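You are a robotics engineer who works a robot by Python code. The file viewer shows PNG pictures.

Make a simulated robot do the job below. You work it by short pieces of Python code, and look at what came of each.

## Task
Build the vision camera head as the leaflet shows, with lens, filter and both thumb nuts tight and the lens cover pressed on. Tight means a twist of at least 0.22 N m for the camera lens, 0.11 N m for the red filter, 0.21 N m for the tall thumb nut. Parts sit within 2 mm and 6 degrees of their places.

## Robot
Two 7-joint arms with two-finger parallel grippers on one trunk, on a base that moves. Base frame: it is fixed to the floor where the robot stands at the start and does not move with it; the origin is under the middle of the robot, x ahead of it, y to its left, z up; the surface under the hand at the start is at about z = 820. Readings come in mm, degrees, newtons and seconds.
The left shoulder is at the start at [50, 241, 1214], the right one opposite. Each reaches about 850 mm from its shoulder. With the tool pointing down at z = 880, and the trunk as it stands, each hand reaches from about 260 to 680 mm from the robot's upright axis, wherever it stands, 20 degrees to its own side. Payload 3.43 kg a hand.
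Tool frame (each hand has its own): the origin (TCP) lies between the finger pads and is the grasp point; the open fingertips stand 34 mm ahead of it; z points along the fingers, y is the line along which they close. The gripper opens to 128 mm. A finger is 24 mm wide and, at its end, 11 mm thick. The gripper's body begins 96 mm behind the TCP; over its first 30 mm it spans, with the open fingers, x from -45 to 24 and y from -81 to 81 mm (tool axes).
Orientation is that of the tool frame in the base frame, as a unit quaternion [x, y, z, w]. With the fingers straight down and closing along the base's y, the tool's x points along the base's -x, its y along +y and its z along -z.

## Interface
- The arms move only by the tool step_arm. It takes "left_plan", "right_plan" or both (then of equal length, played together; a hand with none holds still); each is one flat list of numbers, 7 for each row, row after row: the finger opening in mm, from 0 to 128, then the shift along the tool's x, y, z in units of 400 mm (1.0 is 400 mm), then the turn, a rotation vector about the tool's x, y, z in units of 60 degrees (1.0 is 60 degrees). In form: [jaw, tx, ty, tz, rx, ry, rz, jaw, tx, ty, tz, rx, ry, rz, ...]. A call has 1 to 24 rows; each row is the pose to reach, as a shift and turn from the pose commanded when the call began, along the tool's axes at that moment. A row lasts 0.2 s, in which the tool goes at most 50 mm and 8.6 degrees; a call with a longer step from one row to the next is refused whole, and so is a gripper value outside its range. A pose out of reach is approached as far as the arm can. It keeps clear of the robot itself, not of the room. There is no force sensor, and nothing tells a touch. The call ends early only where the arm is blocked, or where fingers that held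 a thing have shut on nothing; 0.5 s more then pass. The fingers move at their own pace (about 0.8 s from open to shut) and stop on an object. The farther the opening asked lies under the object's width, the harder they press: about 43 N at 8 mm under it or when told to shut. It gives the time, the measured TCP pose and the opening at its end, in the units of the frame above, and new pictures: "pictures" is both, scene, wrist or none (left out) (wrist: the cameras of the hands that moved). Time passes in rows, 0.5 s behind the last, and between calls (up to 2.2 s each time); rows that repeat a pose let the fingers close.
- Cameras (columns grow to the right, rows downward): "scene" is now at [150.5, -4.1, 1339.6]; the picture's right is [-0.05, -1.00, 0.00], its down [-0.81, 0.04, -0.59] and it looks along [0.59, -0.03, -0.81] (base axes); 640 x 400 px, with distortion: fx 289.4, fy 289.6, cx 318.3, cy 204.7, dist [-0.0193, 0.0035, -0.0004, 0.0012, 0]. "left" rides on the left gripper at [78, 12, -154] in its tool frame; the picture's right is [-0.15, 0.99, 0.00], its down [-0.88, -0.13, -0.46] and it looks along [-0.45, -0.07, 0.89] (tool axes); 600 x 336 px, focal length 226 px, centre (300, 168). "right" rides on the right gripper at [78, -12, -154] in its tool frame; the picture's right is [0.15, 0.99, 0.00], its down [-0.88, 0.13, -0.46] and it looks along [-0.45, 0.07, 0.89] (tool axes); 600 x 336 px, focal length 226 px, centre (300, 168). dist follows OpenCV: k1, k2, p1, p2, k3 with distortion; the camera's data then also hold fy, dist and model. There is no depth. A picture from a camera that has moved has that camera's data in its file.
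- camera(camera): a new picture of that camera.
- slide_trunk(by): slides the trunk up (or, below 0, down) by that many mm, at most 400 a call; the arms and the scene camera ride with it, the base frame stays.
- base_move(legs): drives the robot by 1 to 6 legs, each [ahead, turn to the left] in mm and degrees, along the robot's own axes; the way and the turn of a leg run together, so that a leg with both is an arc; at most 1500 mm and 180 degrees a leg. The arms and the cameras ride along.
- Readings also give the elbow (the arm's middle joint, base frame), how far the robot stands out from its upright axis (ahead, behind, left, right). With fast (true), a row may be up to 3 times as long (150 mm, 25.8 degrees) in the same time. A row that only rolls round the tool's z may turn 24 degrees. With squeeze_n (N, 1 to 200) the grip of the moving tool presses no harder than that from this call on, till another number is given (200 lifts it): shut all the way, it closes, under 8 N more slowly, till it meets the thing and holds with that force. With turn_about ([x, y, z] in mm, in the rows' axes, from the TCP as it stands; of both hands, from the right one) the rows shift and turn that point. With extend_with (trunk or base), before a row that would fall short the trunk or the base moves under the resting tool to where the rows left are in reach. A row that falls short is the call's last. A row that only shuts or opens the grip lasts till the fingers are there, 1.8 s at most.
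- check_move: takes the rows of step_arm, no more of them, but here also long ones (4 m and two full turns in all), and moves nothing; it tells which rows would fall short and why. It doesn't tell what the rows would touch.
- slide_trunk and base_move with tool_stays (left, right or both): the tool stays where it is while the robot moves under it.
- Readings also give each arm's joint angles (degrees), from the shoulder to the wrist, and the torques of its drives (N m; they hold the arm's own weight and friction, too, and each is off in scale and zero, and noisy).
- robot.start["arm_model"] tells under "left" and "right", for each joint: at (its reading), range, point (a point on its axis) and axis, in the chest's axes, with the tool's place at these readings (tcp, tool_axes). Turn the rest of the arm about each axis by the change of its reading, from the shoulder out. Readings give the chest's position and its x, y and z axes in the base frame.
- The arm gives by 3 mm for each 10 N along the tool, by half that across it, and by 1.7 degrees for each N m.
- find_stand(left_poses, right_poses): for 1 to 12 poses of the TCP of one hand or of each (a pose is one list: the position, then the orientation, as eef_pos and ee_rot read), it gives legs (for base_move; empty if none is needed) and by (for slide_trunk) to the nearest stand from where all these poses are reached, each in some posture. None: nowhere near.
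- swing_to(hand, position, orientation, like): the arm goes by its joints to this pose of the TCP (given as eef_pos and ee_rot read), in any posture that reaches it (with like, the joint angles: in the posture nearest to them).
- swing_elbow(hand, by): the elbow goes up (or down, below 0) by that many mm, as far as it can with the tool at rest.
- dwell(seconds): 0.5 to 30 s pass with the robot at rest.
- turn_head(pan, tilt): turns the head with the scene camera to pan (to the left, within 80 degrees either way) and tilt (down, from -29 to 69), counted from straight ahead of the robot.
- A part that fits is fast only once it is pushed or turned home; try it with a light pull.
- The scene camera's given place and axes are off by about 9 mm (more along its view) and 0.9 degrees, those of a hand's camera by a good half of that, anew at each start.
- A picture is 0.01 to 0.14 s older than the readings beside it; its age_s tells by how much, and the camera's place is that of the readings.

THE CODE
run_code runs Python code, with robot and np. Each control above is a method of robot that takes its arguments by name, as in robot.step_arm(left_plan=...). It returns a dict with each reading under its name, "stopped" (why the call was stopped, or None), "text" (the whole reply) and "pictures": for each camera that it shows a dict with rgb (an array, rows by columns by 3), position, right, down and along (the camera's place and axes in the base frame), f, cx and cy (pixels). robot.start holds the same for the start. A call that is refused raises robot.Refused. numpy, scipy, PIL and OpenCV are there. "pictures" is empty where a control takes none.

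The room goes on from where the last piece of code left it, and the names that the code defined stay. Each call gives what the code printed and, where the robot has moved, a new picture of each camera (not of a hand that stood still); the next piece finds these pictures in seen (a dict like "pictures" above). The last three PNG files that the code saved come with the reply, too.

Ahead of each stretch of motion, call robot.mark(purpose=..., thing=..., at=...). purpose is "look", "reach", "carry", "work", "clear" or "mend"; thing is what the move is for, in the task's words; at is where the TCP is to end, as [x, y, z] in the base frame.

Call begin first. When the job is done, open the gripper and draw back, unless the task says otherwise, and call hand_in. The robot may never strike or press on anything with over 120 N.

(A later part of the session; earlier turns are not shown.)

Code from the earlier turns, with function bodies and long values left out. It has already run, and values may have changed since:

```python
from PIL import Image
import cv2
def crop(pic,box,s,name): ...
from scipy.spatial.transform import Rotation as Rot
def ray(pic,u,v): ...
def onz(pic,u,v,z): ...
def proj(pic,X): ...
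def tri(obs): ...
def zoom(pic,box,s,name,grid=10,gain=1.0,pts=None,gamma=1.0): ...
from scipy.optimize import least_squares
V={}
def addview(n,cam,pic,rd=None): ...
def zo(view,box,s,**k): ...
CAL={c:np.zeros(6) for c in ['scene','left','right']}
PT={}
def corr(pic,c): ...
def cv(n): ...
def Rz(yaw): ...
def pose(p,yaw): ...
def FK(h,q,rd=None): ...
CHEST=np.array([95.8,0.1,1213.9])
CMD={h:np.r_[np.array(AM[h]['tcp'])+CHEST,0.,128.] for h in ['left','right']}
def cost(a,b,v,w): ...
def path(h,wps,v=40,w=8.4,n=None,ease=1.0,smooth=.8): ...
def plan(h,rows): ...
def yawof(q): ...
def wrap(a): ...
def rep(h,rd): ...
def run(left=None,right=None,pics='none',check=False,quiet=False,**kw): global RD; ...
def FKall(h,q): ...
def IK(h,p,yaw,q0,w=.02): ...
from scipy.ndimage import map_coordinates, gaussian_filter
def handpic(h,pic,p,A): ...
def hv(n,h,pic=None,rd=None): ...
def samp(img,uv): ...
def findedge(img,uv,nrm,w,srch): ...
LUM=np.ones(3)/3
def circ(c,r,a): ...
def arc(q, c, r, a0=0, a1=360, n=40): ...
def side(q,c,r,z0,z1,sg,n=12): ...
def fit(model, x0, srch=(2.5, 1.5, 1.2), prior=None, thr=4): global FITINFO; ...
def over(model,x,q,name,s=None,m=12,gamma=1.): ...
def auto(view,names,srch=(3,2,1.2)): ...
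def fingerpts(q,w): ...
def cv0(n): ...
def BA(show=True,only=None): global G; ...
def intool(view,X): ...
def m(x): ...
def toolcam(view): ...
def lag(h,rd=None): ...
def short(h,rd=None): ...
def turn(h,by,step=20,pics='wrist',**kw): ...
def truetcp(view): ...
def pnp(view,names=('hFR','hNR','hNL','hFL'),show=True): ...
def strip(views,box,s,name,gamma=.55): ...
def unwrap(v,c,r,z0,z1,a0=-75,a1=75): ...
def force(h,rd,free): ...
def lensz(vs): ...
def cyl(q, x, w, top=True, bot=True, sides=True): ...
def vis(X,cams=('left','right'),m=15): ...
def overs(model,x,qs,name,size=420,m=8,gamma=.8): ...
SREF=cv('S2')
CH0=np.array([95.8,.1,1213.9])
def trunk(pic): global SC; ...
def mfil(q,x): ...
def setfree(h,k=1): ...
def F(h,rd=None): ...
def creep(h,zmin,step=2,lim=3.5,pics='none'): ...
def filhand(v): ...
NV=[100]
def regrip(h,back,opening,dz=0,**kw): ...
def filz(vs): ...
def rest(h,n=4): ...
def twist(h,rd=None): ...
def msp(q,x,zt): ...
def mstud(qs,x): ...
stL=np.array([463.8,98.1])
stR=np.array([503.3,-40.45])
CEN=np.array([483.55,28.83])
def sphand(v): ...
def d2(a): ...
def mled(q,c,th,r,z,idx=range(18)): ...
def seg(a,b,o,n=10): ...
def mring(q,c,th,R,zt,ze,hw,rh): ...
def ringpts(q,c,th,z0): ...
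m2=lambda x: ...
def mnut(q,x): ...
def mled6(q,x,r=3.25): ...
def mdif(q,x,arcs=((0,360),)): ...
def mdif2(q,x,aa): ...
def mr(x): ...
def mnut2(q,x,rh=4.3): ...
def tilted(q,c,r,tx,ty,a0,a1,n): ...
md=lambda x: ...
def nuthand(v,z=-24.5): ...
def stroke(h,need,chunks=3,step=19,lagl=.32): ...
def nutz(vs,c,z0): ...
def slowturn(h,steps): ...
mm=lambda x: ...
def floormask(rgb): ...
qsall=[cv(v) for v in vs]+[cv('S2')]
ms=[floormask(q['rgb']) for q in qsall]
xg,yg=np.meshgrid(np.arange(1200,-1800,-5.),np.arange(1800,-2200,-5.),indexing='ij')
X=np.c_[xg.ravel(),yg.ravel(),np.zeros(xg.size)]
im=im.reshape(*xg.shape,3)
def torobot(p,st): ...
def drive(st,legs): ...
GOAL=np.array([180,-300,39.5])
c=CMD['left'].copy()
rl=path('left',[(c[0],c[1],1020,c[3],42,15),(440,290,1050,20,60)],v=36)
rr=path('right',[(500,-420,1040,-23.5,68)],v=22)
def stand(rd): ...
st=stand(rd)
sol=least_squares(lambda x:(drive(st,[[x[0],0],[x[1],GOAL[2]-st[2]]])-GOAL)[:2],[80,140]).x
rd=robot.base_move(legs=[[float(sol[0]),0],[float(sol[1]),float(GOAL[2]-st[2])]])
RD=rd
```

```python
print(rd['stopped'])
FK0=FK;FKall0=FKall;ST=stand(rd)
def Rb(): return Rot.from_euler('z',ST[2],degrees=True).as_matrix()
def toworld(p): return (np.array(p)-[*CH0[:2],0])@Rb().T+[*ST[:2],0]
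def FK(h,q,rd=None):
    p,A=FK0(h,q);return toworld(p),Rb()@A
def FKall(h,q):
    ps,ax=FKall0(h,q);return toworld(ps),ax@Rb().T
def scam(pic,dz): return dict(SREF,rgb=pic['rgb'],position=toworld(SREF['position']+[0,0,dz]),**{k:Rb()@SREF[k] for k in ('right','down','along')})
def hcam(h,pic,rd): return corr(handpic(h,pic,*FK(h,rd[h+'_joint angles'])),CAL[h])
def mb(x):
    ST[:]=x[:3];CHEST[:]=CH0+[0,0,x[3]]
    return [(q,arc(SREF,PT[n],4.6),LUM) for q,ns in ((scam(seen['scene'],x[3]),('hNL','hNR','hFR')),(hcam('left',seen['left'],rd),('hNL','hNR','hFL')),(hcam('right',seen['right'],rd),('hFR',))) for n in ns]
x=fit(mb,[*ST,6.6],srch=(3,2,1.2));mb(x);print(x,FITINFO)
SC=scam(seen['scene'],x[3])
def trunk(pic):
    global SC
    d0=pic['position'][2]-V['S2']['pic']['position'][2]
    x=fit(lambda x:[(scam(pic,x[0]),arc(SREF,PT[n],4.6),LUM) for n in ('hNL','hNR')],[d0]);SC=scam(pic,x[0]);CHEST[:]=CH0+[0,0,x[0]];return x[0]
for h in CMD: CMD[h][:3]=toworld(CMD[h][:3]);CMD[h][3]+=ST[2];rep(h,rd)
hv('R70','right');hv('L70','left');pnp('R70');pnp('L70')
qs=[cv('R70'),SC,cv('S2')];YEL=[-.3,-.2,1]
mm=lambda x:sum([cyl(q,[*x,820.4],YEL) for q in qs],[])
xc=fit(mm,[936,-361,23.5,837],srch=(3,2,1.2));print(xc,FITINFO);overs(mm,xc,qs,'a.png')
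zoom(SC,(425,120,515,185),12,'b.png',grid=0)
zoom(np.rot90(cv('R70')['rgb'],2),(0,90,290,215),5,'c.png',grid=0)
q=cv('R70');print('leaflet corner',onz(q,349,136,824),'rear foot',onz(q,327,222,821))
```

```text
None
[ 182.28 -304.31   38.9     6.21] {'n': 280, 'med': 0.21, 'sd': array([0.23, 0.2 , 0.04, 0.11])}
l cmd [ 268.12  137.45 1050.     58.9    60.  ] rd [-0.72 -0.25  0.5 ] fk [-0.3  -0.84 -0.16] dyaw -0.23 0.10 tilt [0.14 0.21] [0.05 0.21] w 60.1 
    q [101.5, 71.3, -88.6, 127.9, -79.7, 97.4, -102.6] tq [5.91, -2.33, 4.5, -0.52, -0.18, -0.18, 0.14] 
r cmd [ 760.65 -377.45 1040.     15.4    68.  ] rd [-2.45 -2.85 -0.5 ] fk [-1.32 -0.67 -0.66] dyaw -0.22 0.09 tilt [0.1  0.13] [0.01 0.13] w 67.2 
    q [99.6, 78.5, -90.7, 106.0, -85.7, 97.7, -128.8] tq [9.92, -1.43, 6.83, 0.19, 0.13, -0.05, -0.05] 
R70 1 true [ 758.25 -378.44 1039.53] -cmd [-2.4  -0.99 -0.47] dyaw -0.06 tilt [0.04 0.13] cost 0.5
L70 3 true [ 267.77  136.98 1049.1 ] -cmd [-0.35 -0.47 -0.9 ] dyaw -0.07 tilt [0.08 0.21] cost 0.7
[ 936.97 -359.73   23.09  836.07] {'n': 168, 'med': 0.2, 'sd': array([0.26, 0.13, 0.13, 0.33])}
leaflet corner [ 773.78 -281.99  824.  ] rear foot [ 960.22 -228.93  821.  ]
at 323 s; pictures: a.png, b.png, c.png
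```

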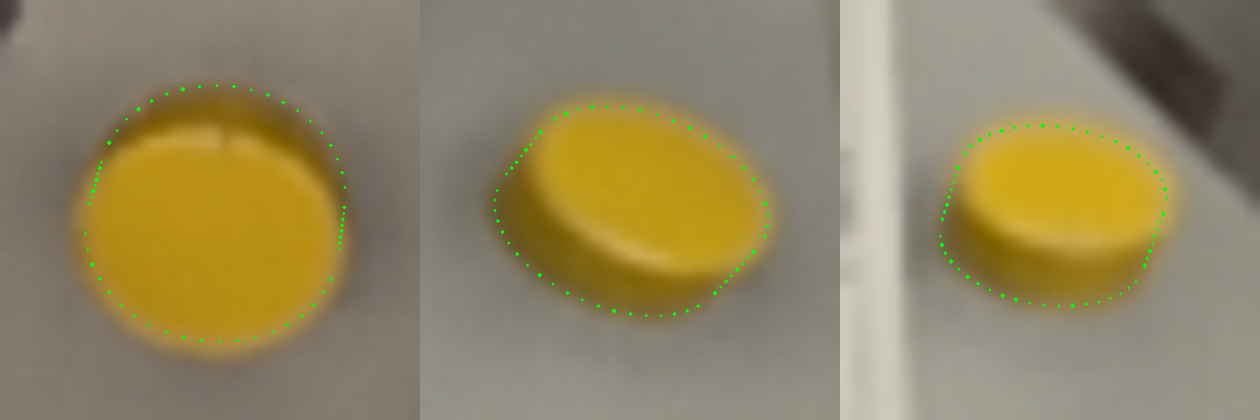

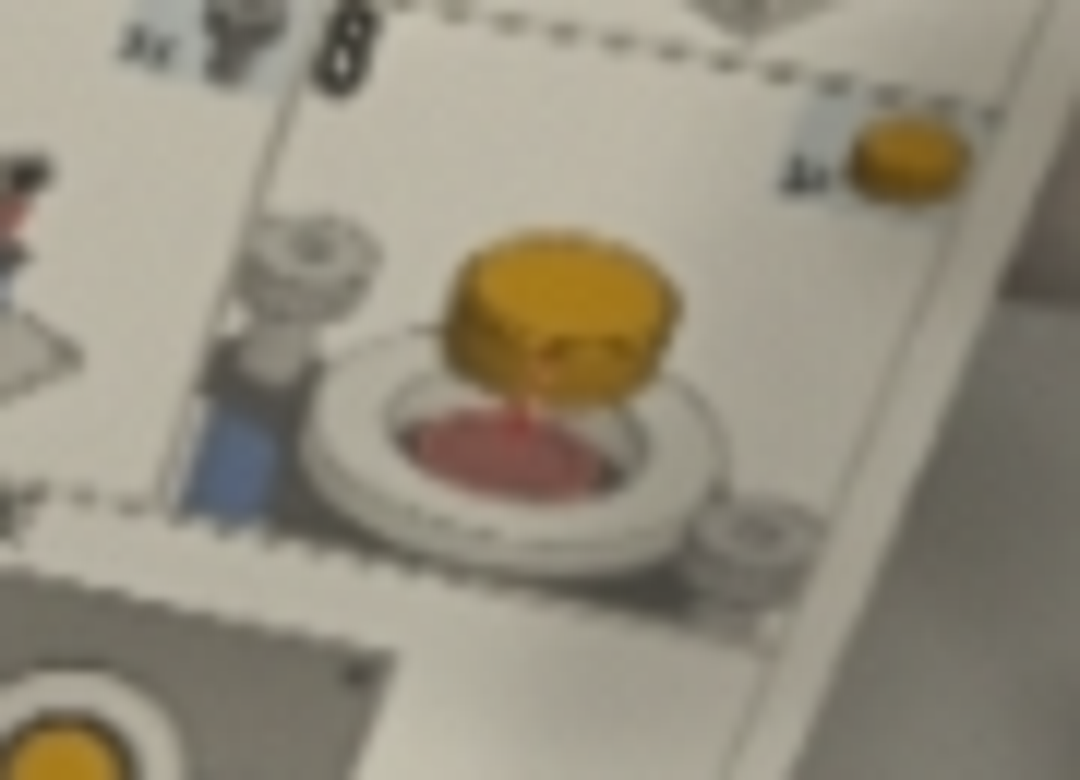

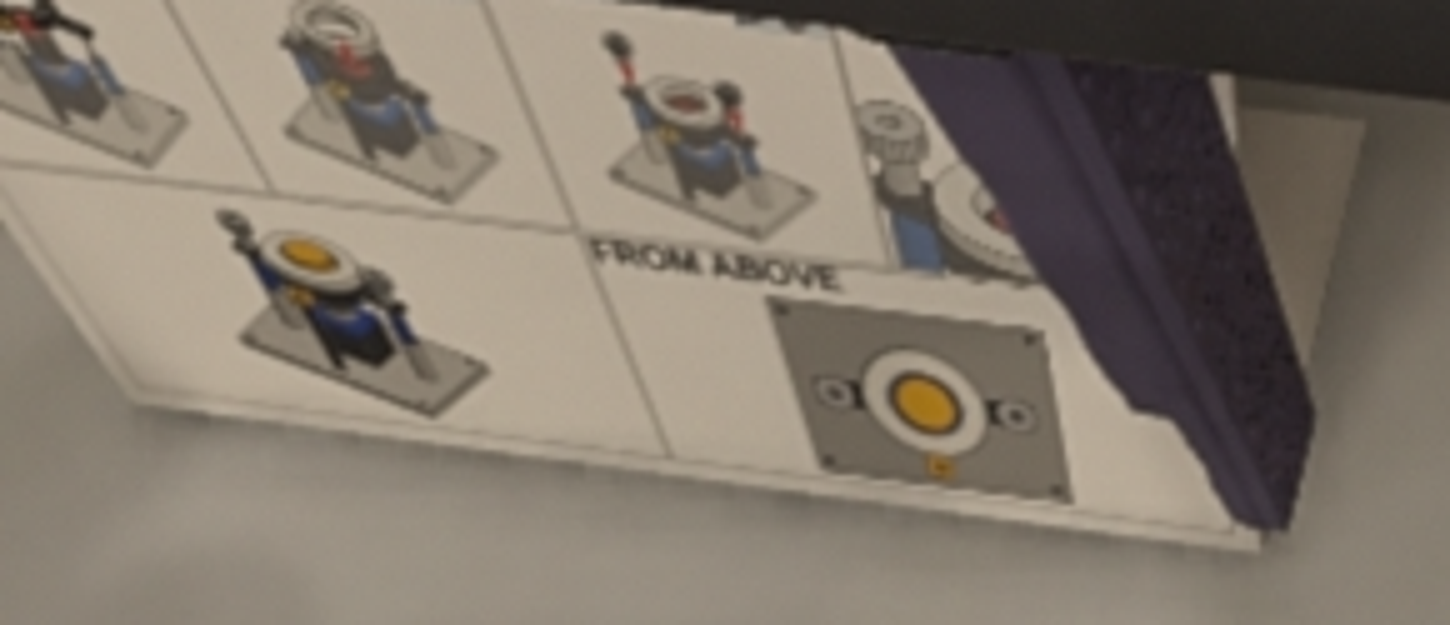

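```python
CMD['right'][:2]+=[-1.5,-.7]
y=CMD['right'][3]
rr=path('right',[(825,-399,1015,y,66),(937,-360,915,y,64),(937,-360,885,y,64,12)],v=30)
run(right=np.vstack([rr,[937,-360,864,y,64]]),check=True)
robot.mark(purpose="reach",thing="lens cover",at=[937,-360,865.5])
rd=run(right=rr,pics='both')
print(trunk(rd['pictures']['scene']));hv('R71','right',rd['pictures']['right']);p,A=pnp('R71');q=cv('R71')
qs=[cv('R71'),cv('R70'),SC,cv('S2'),cv('S0')]
mm=lambda x:sum([cyl(q,[*x,820.4],None) for q in qs],[])
xc=fit(mm,xc,srch=(2,1.2));print(xc,FITINFO);overs(mm,xc,qs[:3],'a.png',550)
x=fit(lambda x:cyl(q,[*x,820.4],None),xc,srch=(2,1.2),prior=lambda x:x[3]-837);print(x,FITINFO,x[:2]-p[:2])
```

```text
14 every row is in reach
r cmd [ 937.  -360.   885.    15.4   64. ] rd [ 0.4 -0.6 -0.3] fk [ 1.45  1.27 -0.31] dyaw 0.00 0.17 tilt [-0.03  0.23] [-0.09  0.3 ] w 64.2 
    q [79.9, 49.1, -92.5, 42.2, -86.6, 78.2, -163.8] tq [16.07, 1.99, 4.33, 0.22, 0.02, 0.01, 0.06] 
7.810503189150474
R71 0 true [ 937.72 -359.36  885.64] -cmd [0.72 0.64 0.64] dyaw 0.09 tilt [-0.06  0.26] cost 0.0
[ 938.09 -359.97   24.03  835.88] {'n': 258, 'med': 0.28, 'sd': array([0.16, 0.1 , 0.1 , 0.38])}
[ 939.31 -359.32   24.75  832.5 ] {'n': 52, 'med': 0.25, 'sd': array([0.33, 0.18, 0.18, 1.19])} [1.58 0.04]
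at 326 s; pictures: scene, right, a.png
```

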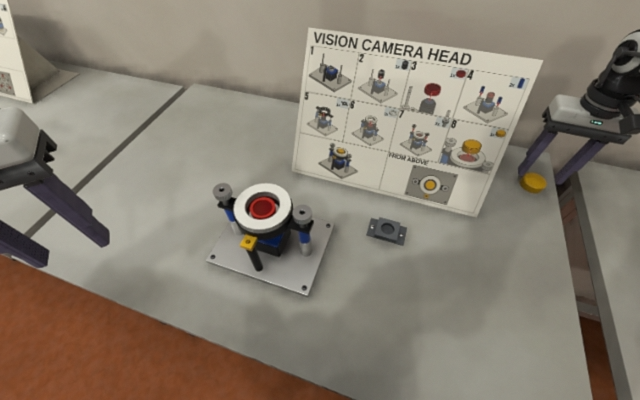

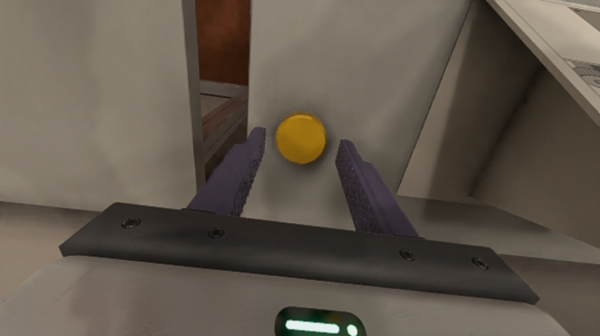

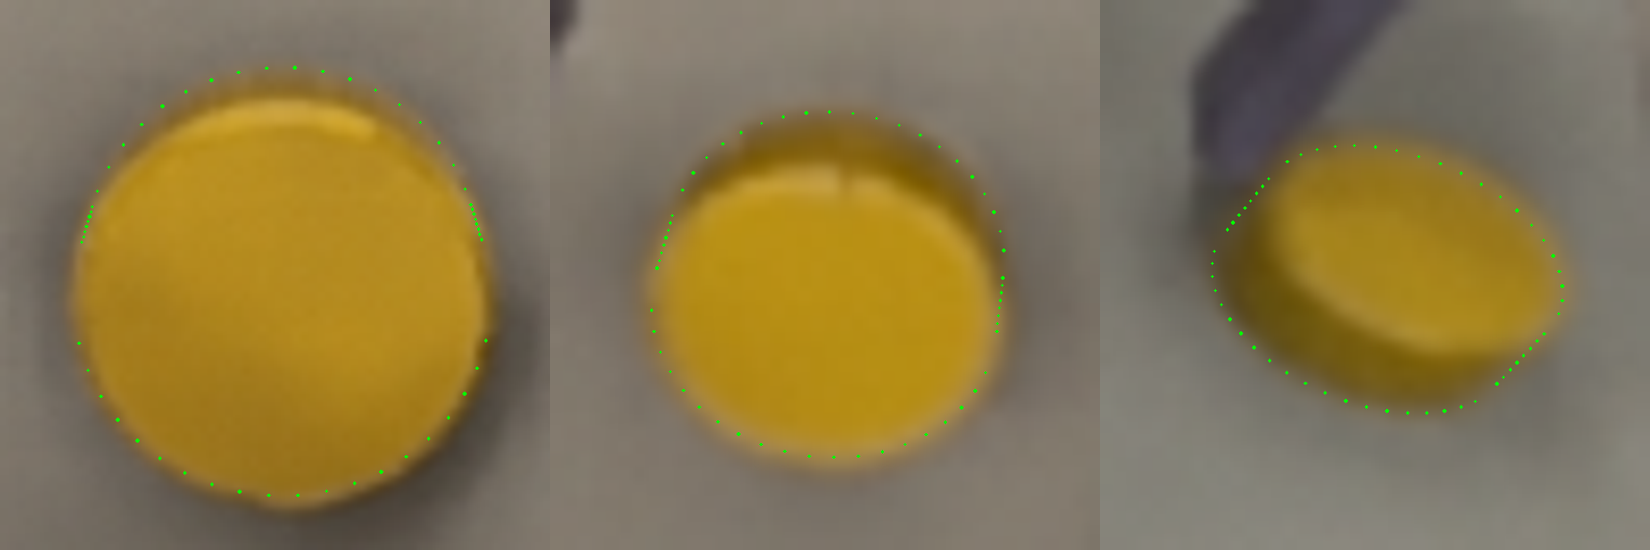

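```python
qs=[cv('R71'),cv('R70'),scam(V['S2']['pic'],0),cv('S2'),cv('S0')];qs[2]=SC
def mcov(q,x): return [(q,arc(q,x[:3],x[3],-60,60,25),-LUM),(q,arc(q,x[:3],x[3],100,260,30),[-1,0,.5])]
mm=lambda x:sum([mcov(q,x) for q in qs],[])+[(q,arc(q,[*x[:2],x[4]],x[3],-60,60,20),LUM) for q in qs[1:]]
xc=fit(mm,[938,-360,837,24.5,820.4],srch=(2,1.2));print(xc,FITINFO);overs(mm,xc,qs[:4],'a.png')
x=fit(lambda x:mcov(qs[0],[x[0],x[1],xc[2],x[2]]),[938,-360,24.5]);print(x,x[:2]-p[:2])
```

```text
[ 938.26 -359.94  835.89   24.21  820.16] {'n': 351, 'med': 0.19, 'sd': array([0.11, 0.08, 0.17, 0.06, 0.2 ])}
[ 938.3  -359.6    24.34] [ 0.57 -0.23]
at 326 s; pictures: a.png
```

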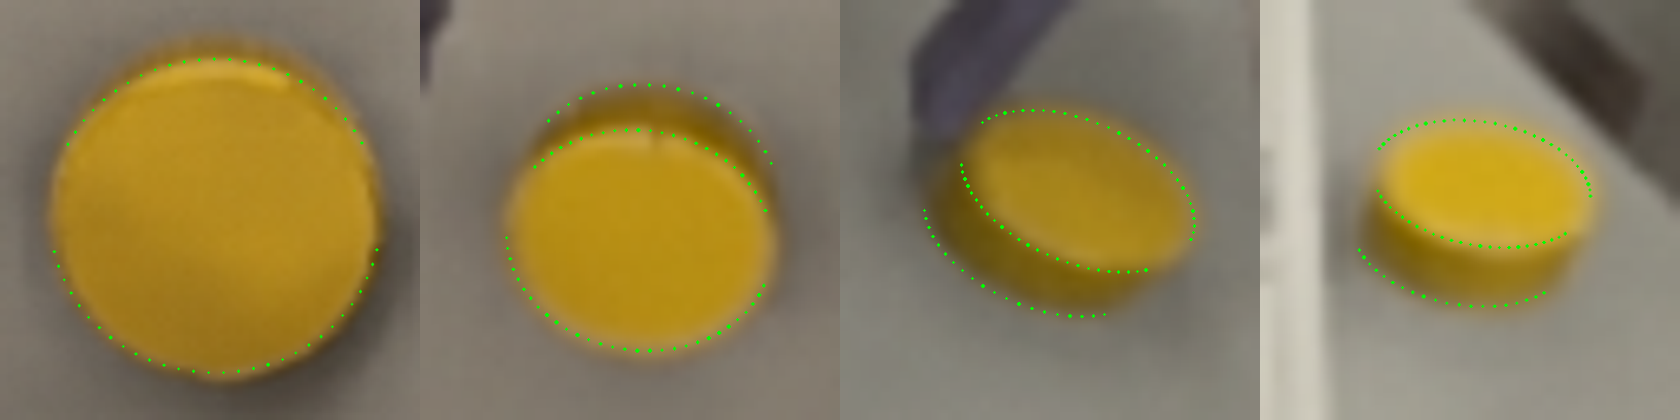

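```python
t=[937.5,-360.2,863.7,y]
rd=run(right=np.vstack([path('right',[(*t,58)],v=9),[*t,58],[*t,0]]),squeeze_n=20,pics='wrist');hv('R72','right',rd['pictures']['right'])
assert 45<rd['right_width']<51
rr=path('right',[(937.5,-360.2,890,y,0,12),(790,-405,1005,y,0),(660,-300,1030,y,0),(*CEN,1025,y,0),(*CEN,998,y,0,10)],v=38)
run(right=rr,check=True)
robot.mark(purpose="carry",thing="lens cover",at=[*CEN,986])
rd=run(right=rr)
```

```text
r cmd [ 937.5 -360.2  863.7   15.4    0. ] rd [-1.9 -1.2 -0.8] fk [0.57 0.49 0.96] dyaw 0.00 0.06 tilt [-0.03  0.23] [-0.13  0.3 ] w 47.4 
    q [77.4, 47.8, -92.3, 39.8, -86.1, 76.0, -164.9] tq [15.88, 1.93, 4.26, 0.3, 0.02, 0.05, 0.07] 
27 every row is in reach
r cmd [ 483.84   28.29 1016.98   15.4     0.  ] rd [0.76 0.71 3.12] fk [0.64 1.51 3.42] dyaw 0.00 0.08 tilt [0.08 0.24] [0.05 0.25] w 47.3 
    q [95.8, -0.5, -90.9, 76.7, -84.3, 90.2, -79.4] tq [15.53, 1.11, 6.7, -0.06, -0.01, -0.03, 0.03] 
r cmd [483.55  28.83 998.    15.4    0.  ] rd [-0.25  0.57  2.  ] fk [0.36 0.32 2.84] dyaw 0.00 0.08 tilt [-0.03  0.23] [0.03 0.35] w 47.3 
    q [94.0, -0.3, -92.2, 77.4, -85.8, 88.4, -79.0] tq [15.82, 0.47, 6.75, -0.01, 0.09, 0.02, -0.03]
at 335 s; pictures: scene, right
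```

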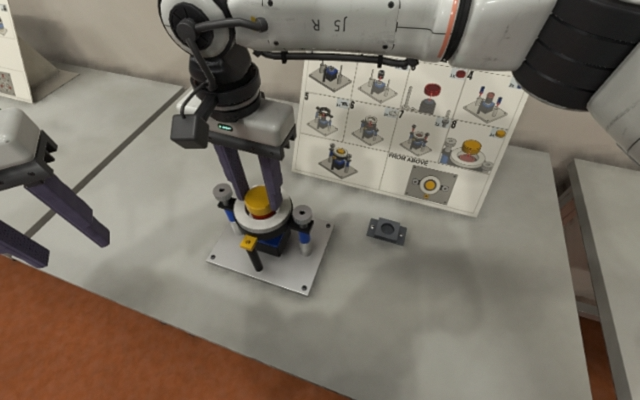

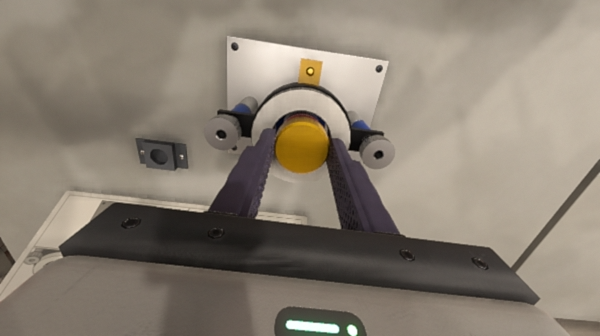

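```python
print(trunk(seen['scene']));hv('R73','right');zo('R73',(0,0),1);p,A=pnp('R73');short('right')
hv('L73','left',robot.camera(camera='left')['pictures']['left']);pnp('L73')
for v in ('R72','R73'):
    q=toolcam(v);print(v,fit(lambda x:mcov(q,[x[0],x[1],-28.6,x[2]]),[0,0,24.3],srch=(2,1.2)),FITINFO)
qs=[cv('R73'),SC,cv('L73')]
mm=lambda x:sum([[(q,tilted(q,x[:3],x[3],x[4],x[5],-60,60,25),-LUM),(q,tilted(q,x[:3],x[3],x[4],x[5],110,250,25),[-1,0,.5])] for q in qs[:2]],[])
x=fit(mm,[*CEN,p[2]-28.6,24.3,0,0],srch=(2,1.2));print(x,FITINFO)
overs(lambda x:mm(x)+[(q,arc(q,[*x[:2],x[2]+dz],24.5,-100,100,25),0) for q in qs for dz in (0,-15.6)],x,qs,'a.png',560,m=22)
```

```text
8.210348665356928
R73 2 true [483.35  29.2  999.7 ] -cmd [-0.2   0.37  1.7 ] dyaw -0.03 tilt [-0.    0.29] cost 2.0
z 998.0 yaw 15 fk [0.36 0.32 3.24] rd [-0.25  0.57  2.  ] dyaw 0.00 0.08 tilt [-0.03  0.23] w 47.3 J7 -79.0 tq [15.82, 0.47, 6.75, -0.01, 0.09, 0.02, -0.03]
L73 3 true [ 268.44  137.08 1049.3 ] -cmd [ 0.32 -0.37 -0.7 ] dyaw -0.06 tilt [-0.11  0.2 ] cost 0.3
R72 [ 0.89 -0.21 24.39] {'n': 47, 'med': 0.21, 'sd': array([0.08, 0.14, 0.07])}
R73 [ 0.25 -0.38 23.84] {'n': 36, 'med': 0.14, 'sd': array([0.09, 0.12, 0.07])}
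[484.33  28.94 970.49  24.84  -3.51   3.95] {'n': 61, 'med': 0.17, 'sd': array([0.24, 0.17, 0.51, 0.2 , 0.86, 0.8 ])}
at 335 s; pictures: a.png
```

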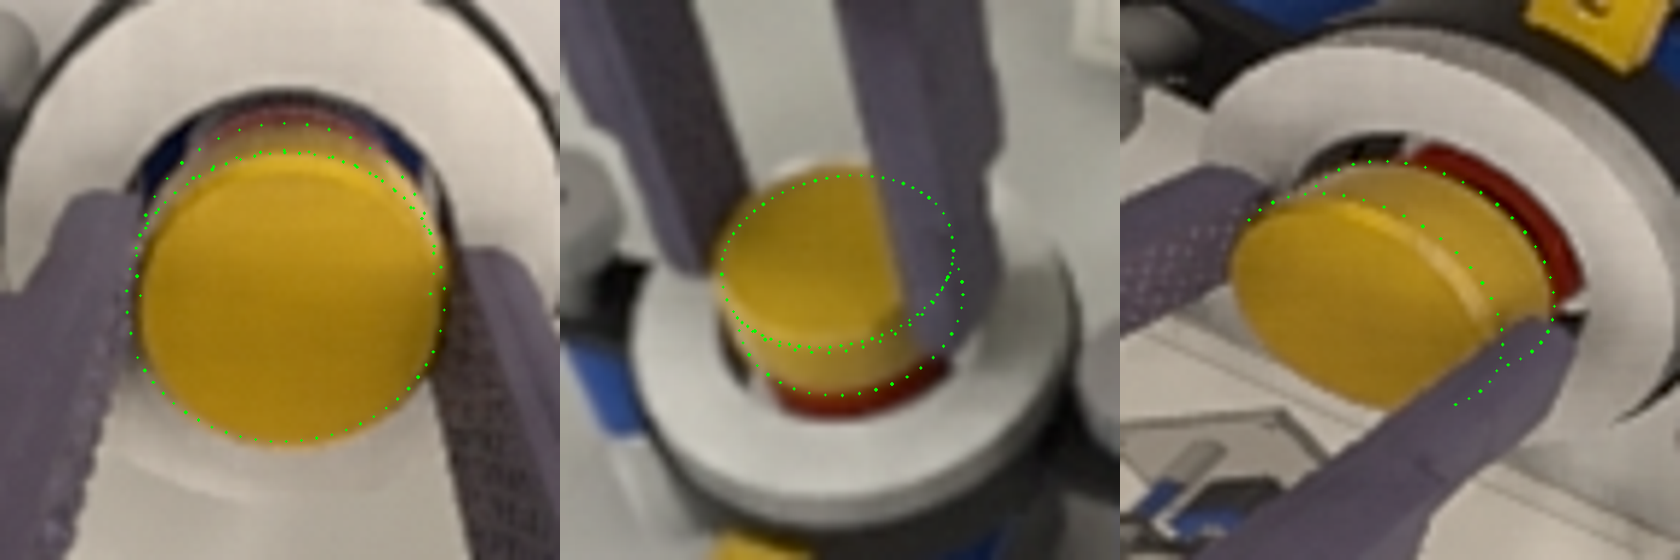

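```python
Y2=[-.6,0,1]
def mm(x):
    o=[];c=np.array(x[:3]);Rm=Rot.from_rotvec(np.radians([x[4],x[5],0])).as_matrix();cb=c+Rm@[0,0,-x[6]]
    for q,(a0,a1),(b0,b1) in zip(qs,((115,245),(178,235),(170,255)),((-35,35),(-45,45),(-45,45))):
        o+=[(q,tilted(q,c,x[3],x[4],x[5],a0,a1,25),Y2),(q,tilted(q,cb,x[3],x[4],x[5],b0,b1,25),[0,-1,0])]
    return o
x=fit(mm,[*CEN,972,24.3,0,0,16.5],srch=(2,1.2),prior=lambda x:[(x[3]-24.3)*3,x[4]*.1,x[5]*.1]);print(x,FITINFO)
x=fit(mm,[*CEN,972,24.3,0,0,16.5],srch=(2,1.2),prior=lambda x:[(x[3]-24.3)*3,x[4]*10,x[5]*10]);print(x,FITINFO)
overs(mm,x,qs,'a.png',560,m=18)
strip(['R72','R73'],(262,105,342,185),10,'b.png',.8)
print('hand bottom centre',p+A@[-.7,-.2,44.2])
```

```text
[483.18  29.22 971.98  24.29   0.11  -2.92  15.1 ] {'n': 142, 'med': 0.1, 'sd': array([0.17, 0.11, 0.34, 0.09, 0.71, 0.93, 0.62])}
[483.6   29.21 973.04  23.9   -0.    -0.    17.3 ] {'n': 142, 'med': 0.1, 'sd': array([0.11, 0.09, 0.25, 0.11, 0.03, 0.03, 0.34])}
hand bottom centre [484.08  29.42 955.51]
at 335 s; pictures: a.png, b.png
```

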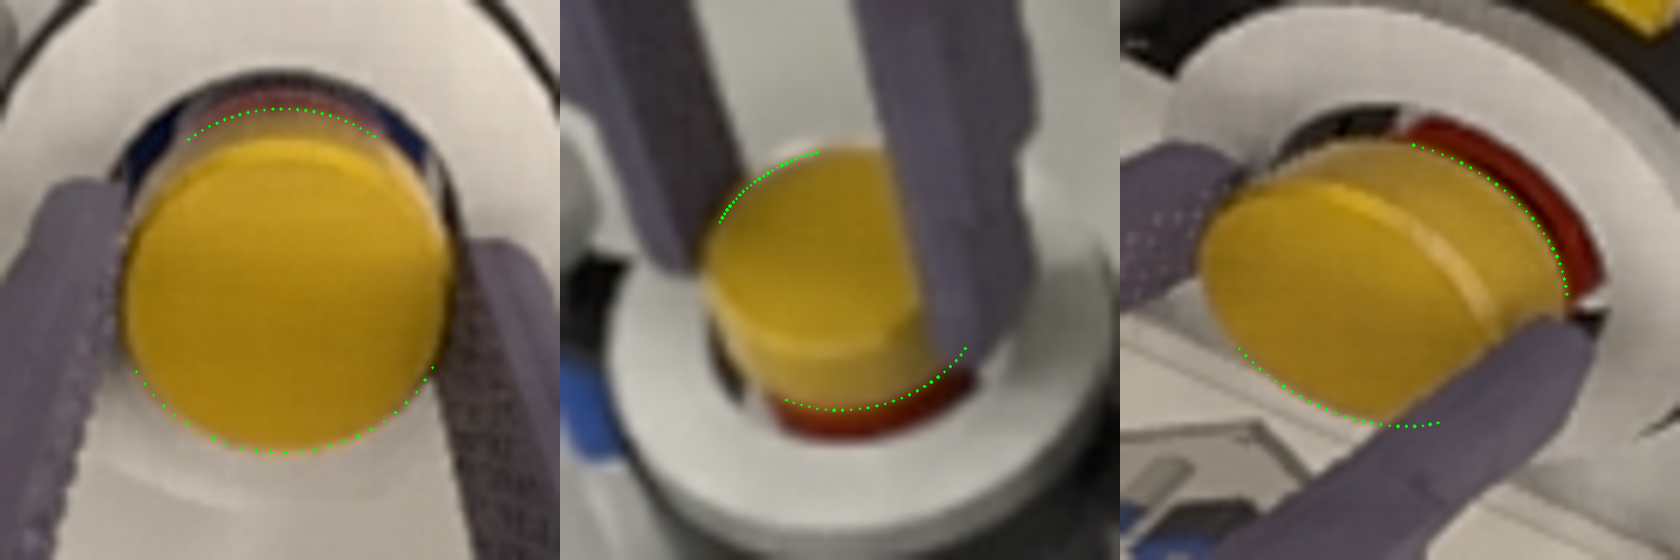

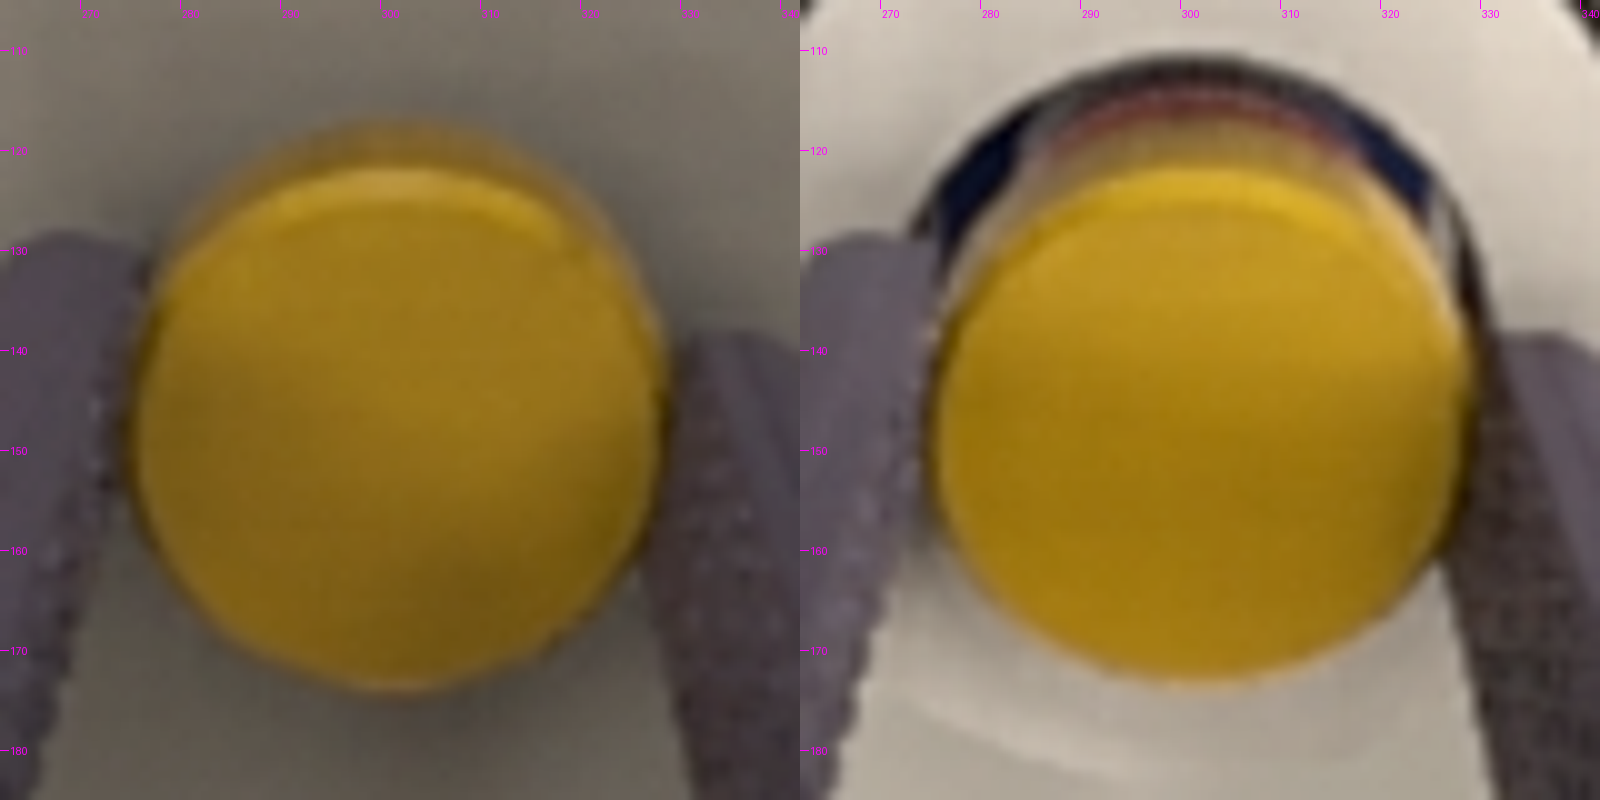

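```python
t=CEN+[-.3,-.45]
rd=run(right=path('right',[(*t,987.5,y,0,4)],ease=.6));setfree('right',2)
print(creep('right',984,step=1.75,lim=8))
```

```text
r cmd [483.25  28.38 987.5   15.4    0.  ] rd [ 0.35 -0.48  0.7 ] fk [0.81 0.31 2.55] dyaw 0.00 -0.04 tilt [-0.03  0.23] [0.07 0.26] w 47.3 
    q [93.0, -0.3, -93.0, 77.5, -86.6, 87.5, -78.8] tq [15.8, 0.48, 6.75, 0.19, 0.07, -0.04, 0.04] 
z 985.8 yaw 15 fk [-0.18  0.19  3.58] rd [ 0.25 -0.68  1.75] dyaw 0.00 0.06 tilt [-0.03  0.23] w 47.3 J7 -78.8 tq [15.67, 0.32, 6.61, 0.06, 0.04, -0.04, 0.01]
     F [-0.05 -0.18  0.5 ]
z 984.0 yaw 15 fk [0.15 0.13 2.88] rd [-0.45 -0.28  1.6 ] dyaw 0.00 0.06 tilt [-0.03  0.23] w 47.3 J7 -78.8 tq [15.64, 0.13, 6.65, 0.02, 0.04, -0.01, 0.0]
     F [-0.05 -0.1   0.45]
False
at 337 s; pictures: scene, right
```

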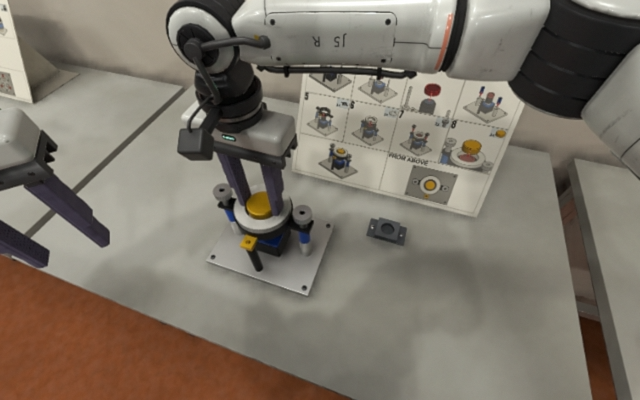

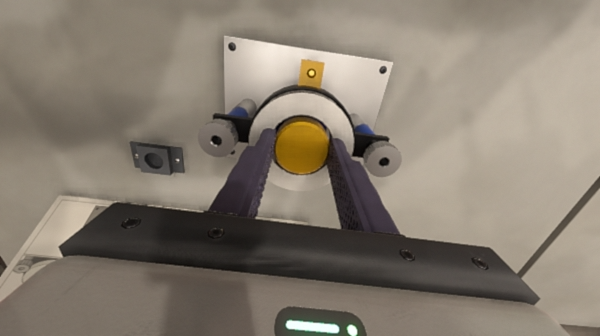

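```python
trunk(seen['scene']);hv('R74','right');p,A=pnp('R74')
assert p[2]<987.5
robot.mark(purpose="work",thing="lens cover",at=[*CEN,989])
c=CMD['right'].copy();c[4]=56
rows=[c,[*t,990,y,56],[*t,997,y,56],[*t,1000,y,52],[*t,1000,y,16]]
rd=run(right=rows,pics='both')
trunk(rd['pictures']['scene']);hv('R75','right',rd['pictures']['right']);p,A=pnp('R75')
def lookL(n): hv(n,'left',robot.camera(camera='left')['pictures']['left']);pnp(n);return cv(n)
qs=[cv('R75'),SC,lookL('L75')]
def mtop(x):
    c=np.array(x[:3]);o=[]
    for q,(a0,a1) in zip(qs,AR): o.append((q,tilted(q,c,23.9,x[3],x[4],a0,a1,25),Y2))
    return o
overs(lambda x:[(q,arc(q,[*CEN,z],24.2,n=40),0) for q in qs for z in (959,)],0,qs,'a.png',560,m=18)
```

```text
R74 2 true [483.17  28.7  985.19] -cmd [-0.08  0.32  1.19] dyaw -0.03 tilt [-0.02  0.25] cost 1.2
r cmd [ 483.25   28.38 1000.     15.4    16.  ] rd [-0.45  0.22  1.2 ] fk [0.05 0.44 2.93] dyaw 0.00 0.09 tilt [-0.27  0.31] [-0.07  0.42] w 16.0 
    q [94.1, -0.2, -92.0, 77.6, -85.7, 88.5, -78.9] tq [15.74, 0.27, 6.77, -0.27, 0.09, 0.03, -0.02] 
R75 3 true [ 483.5    28.57 1001.35] -cmd [0.25 0.19 1.35] dyaw -0.05 tilt [-0.17  0.37] cost 2.6
L75 3 true [ 268.31  137.15 1049.38] -cmd [ 0.19 -0.3  -0.62] dyaw -0.07 tilt [-0.11  0.2 ] cost 0.4
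at 340 s; pictures: scene, right, a.png
```

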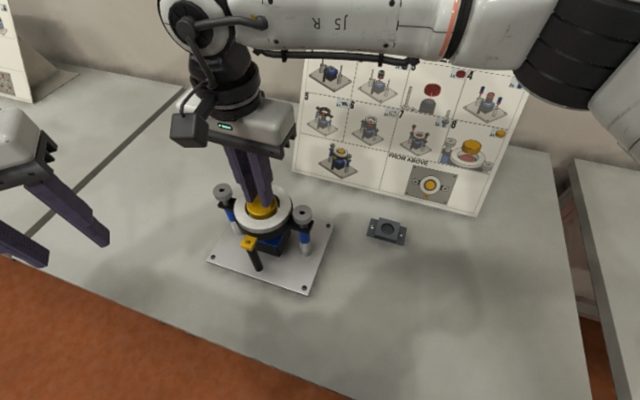

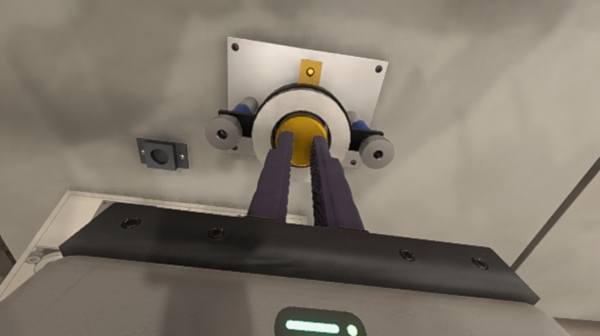

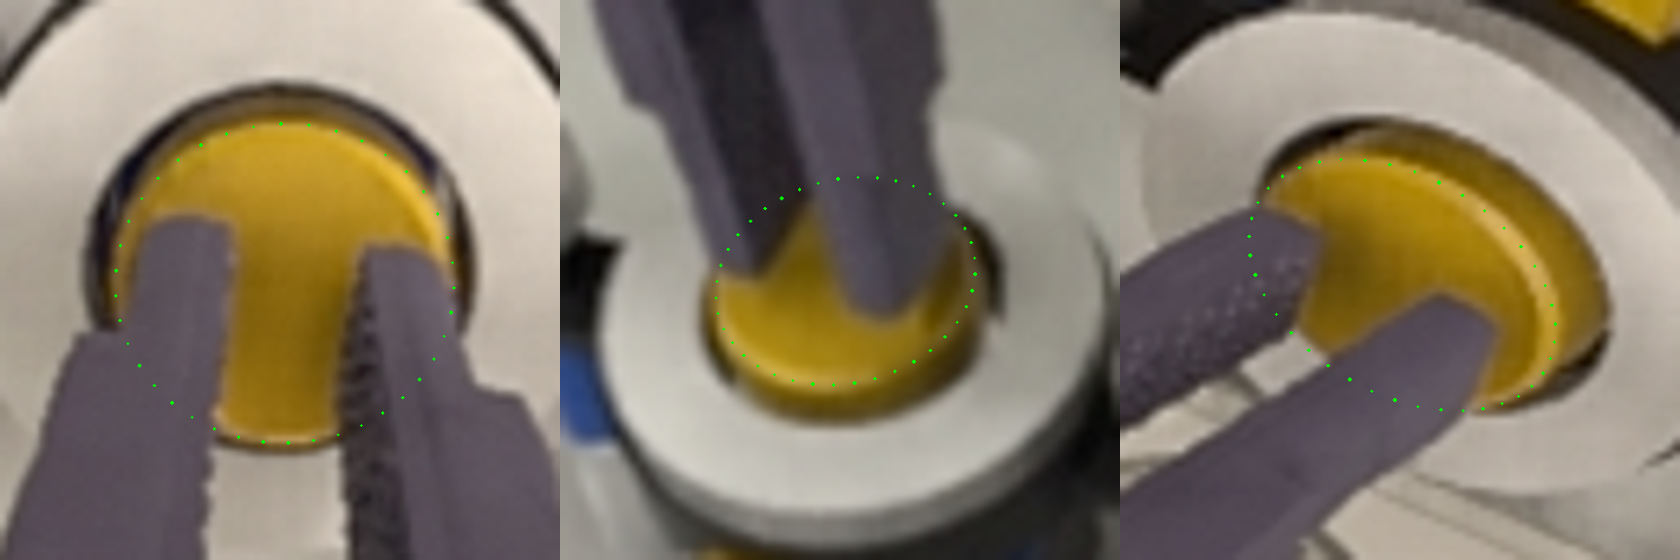

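```python
setfree('right');H=[]
def press(z):
    rd=run(right=path('right',[(*t,z,y,16,4)],ease=.4),quiet=True,pics='wrist');NV[0]+=1;v='Rp%d'%NV[0];hv(v,'right',rd['pictures']['right'])
    dz=(V[v]['fk'][2]-1.5)-V[v]['pic']['tcp'][2]
    for k in ('position','tcp'): V[v]['pic'][k]=V[v]['pic'][k]+[0,0,dz]
    p,A=pnp(v,show=False);f=F('right');H.append((z,p[2],f[2]));print('cmd',z,'true %.2f'%p[2],'fk %.2f'%V[v]['fk'][2],'rd',rd['right_eef_pos'][2],'F',f);return f[2]
for z in (989,985.5,982,978.5,975.5):
    if press(z)>38: break
```

```text
cmd 989 true 992.22 fk 992.98 rd 992.2 F [ 0.51 -1.59  4.64]
cmd 985.5 true 992.12 fk 993.02 rd 992.1 F [ 0.4  -1.4  12.47]
cmd 982 true 992.06 fk 992.36 rd 992.1 F [ 0.78 -2.4  21.12]
cmd 978.5 true 992.06 fk 992.34 rd 992.1 F [ 1.27 -3.71 27.27]
cmd 975.5 true 992.12 fk 992.40 rd 992.0 F [ 1.58 -4.31 35.7 ]
at 343 s; pictures: scene, right
```

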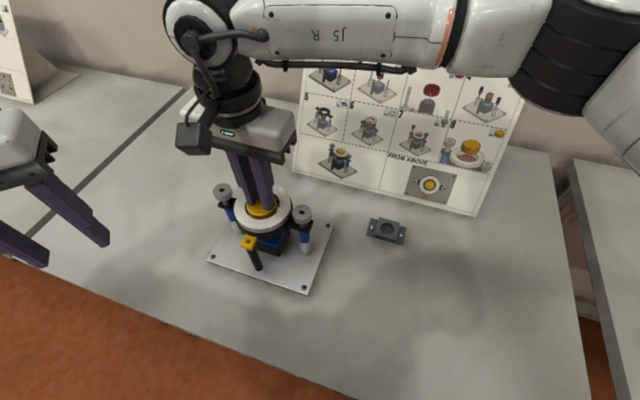

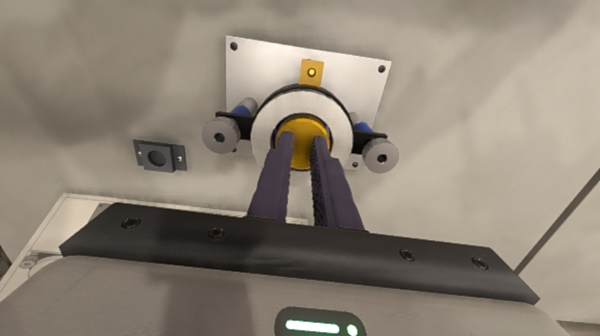

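```python
BL=np.array(PT['leafL']);ex=np.r_[d2(15.95-90),0];TLp=np.array([787,154.7,1091.]);ey=TLp-BL;ey-=ex*(ey@ex);print(BL,np.linalg.norm(ey));ey/=np.linalg.norm(ey)
def rect(q,u0,u1,v0,v1,k):
    uu,vv=np.meshgrid(np.arange(u0,u1,1/k),np.arange(v1,v0,-1/k));X=BL+uu[...,None]*ex+vv[...,None]*ey
    uv=proj(q,X.reshape(-1,3)).reshape(*uu.shape,2).astype(np.float32)-.5
    return cv2.remap(q['rgb'],uv[...,0],uv[...,1],cv2.INTER_LANCZOS4),uv
cands=[]
for v in V:
    if V[v]['cam']=='scene': continue
    q=cv(v);c_=BL+103*ex+45*ey
    if (c_-q['position'])@q['along']<50: continue
    u=proj(q,np.array([c_+a*ex+b*ey for a in (-35,35) for b in (-35,40)]))
    if u[:,0].min()>0 and u[:,0].max()<600 and u[:,1].min()>0 and u[:,1].max()<225 and (u[:,0].min()>385 or u[:,0].max()<215):
        cands.append((abs(np.cross(u[3]-u[0],u[2]-u[1]))/2,v))
cands.sort(reverse=True);print([(int(a),v) for a,v in cands])
ims=[rect(cv(v),50,155,0,92,4)[0] for a,v in cands[:12]]
Image.fromarray(np.vstack([np.hstack(ims[i:i+4]) for i in (0,4,8)])).save('a.png')
```

```text
[656.71 118.27 826.11] 297.4403531589862
[(5927, 'L23'), (4929, 'L60'), (4897, 'R7'), (4752, 'L22'), (4527, 'Ls127'), (4517, 'Ls124'), (4492, 'Ls130'), (4404, 'Ls122'), (4314, 'Ls120'), (3899, 'Ls115'), (3891, 'Ls118'), (3887, 'Ls106'), (3864, 'Ls109'), (3840, 'Ls112'), (3813, 'Ls103'), (3787, 'L51'), (3119, 'R6'), (3021, 'L54'), (2928, 'Ls123'), (2897, 'Ls121'), (2866, 'Ls119'), (1360, 'R70')]
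at 343 s; pictures: a.png
```

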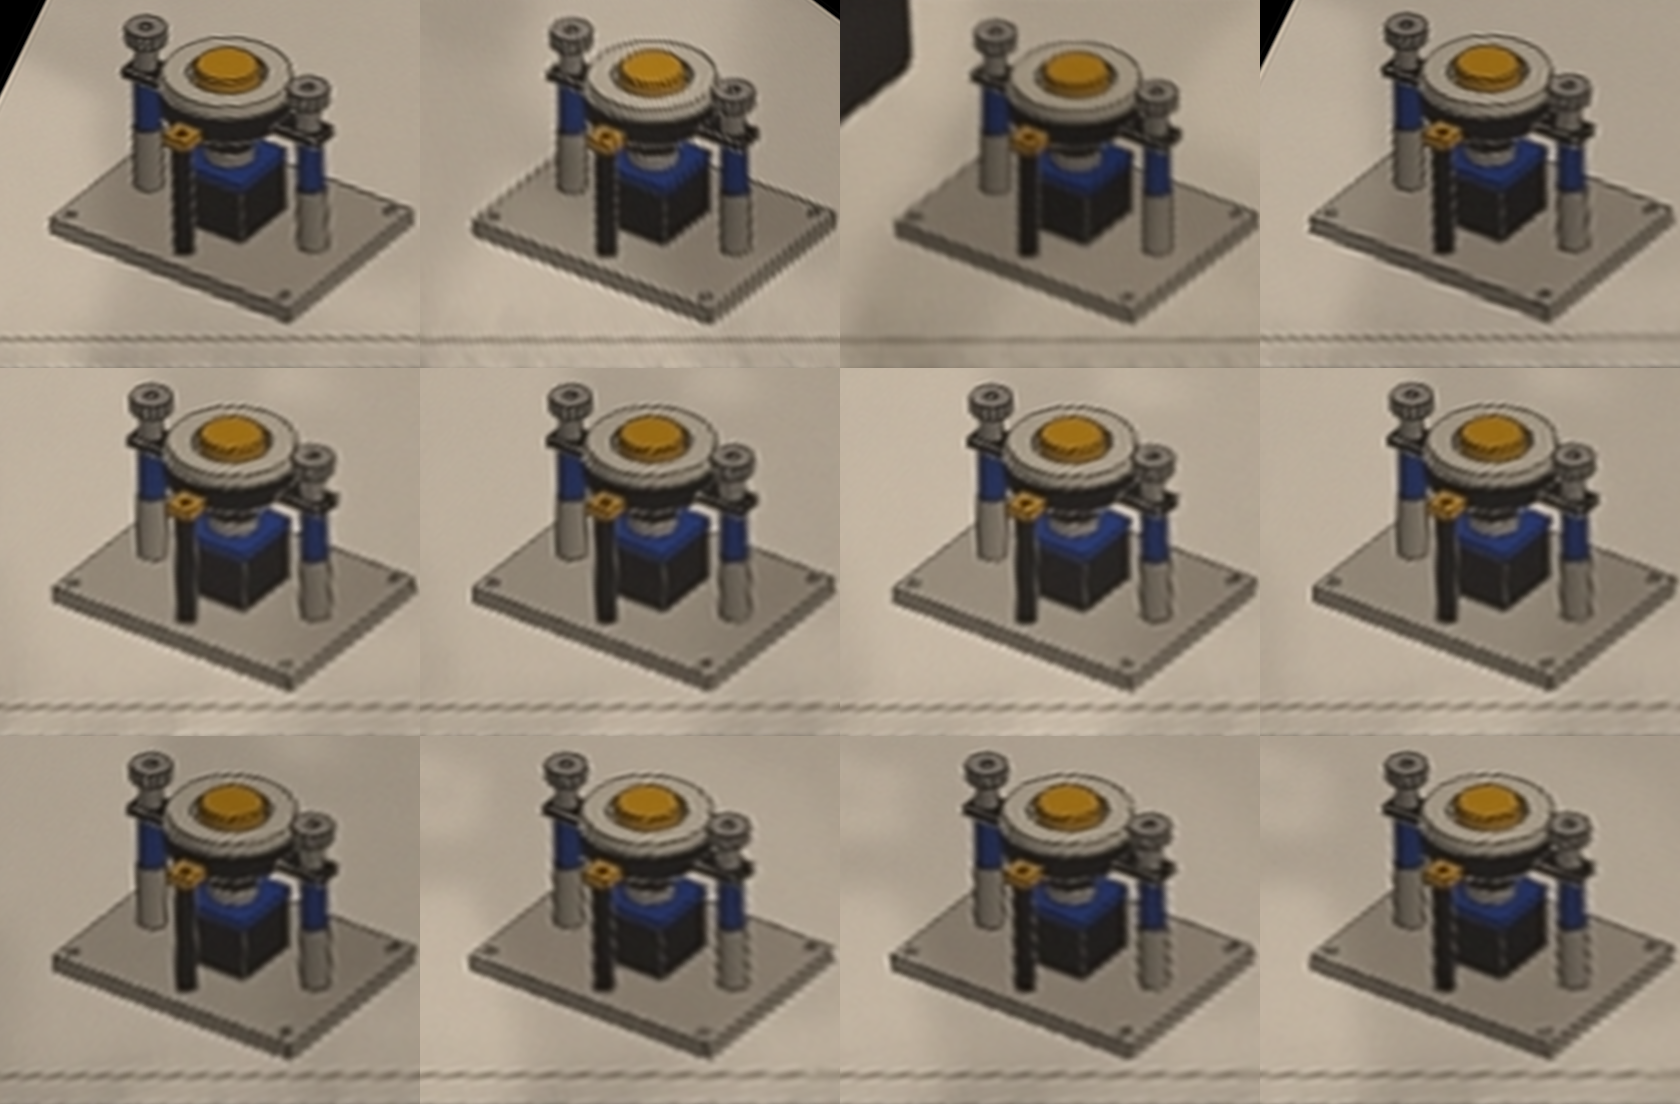

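```python
use=['L23','L60','R7','L22','Ls127','Ls130','Ls115','Ls103','L51','R6']
ims=[rect(cv(v),58,160,6,94,6)[0].astype(np.float32) for v in use];ref=ims[0].mean(2);acc=[]
mask=np.zeros(ref.shape,np.uint8);mask[20:-20,110:-20]=1
for im in ims:
    Wm=np.eye(2,3,dtype=np.float32)
    for gs in (21,5): _,Wm=cv2.findTransformECC(ref,im.mean(2),Wm,cv2.MOTION_AFFINE,(3,200,1e-6),mask,gs)
    acc.append(cv2.warpAffine(im,Wm,ref.shape[::-1],flags=cv2.INTER_CUBIC+cv2.WARP_INVERSE_MAP))
LEAF=np.average(acc,0,[3,2,1.5,2,1,1,1,1,1,1]);LEAF=np.clip(LEAF+.8*(LEAF-gaussian_filter(LEAF,(4,4,0))),0,255).astype(np.uint8)
zoom(LEAF,(0,0,612,528),2,'a.png',grid=50);zoom(LEAF,(120,20,470,240),4,'b.png',grid=20)
```

```text
at 343 s; pictures: a.png, b.png
```

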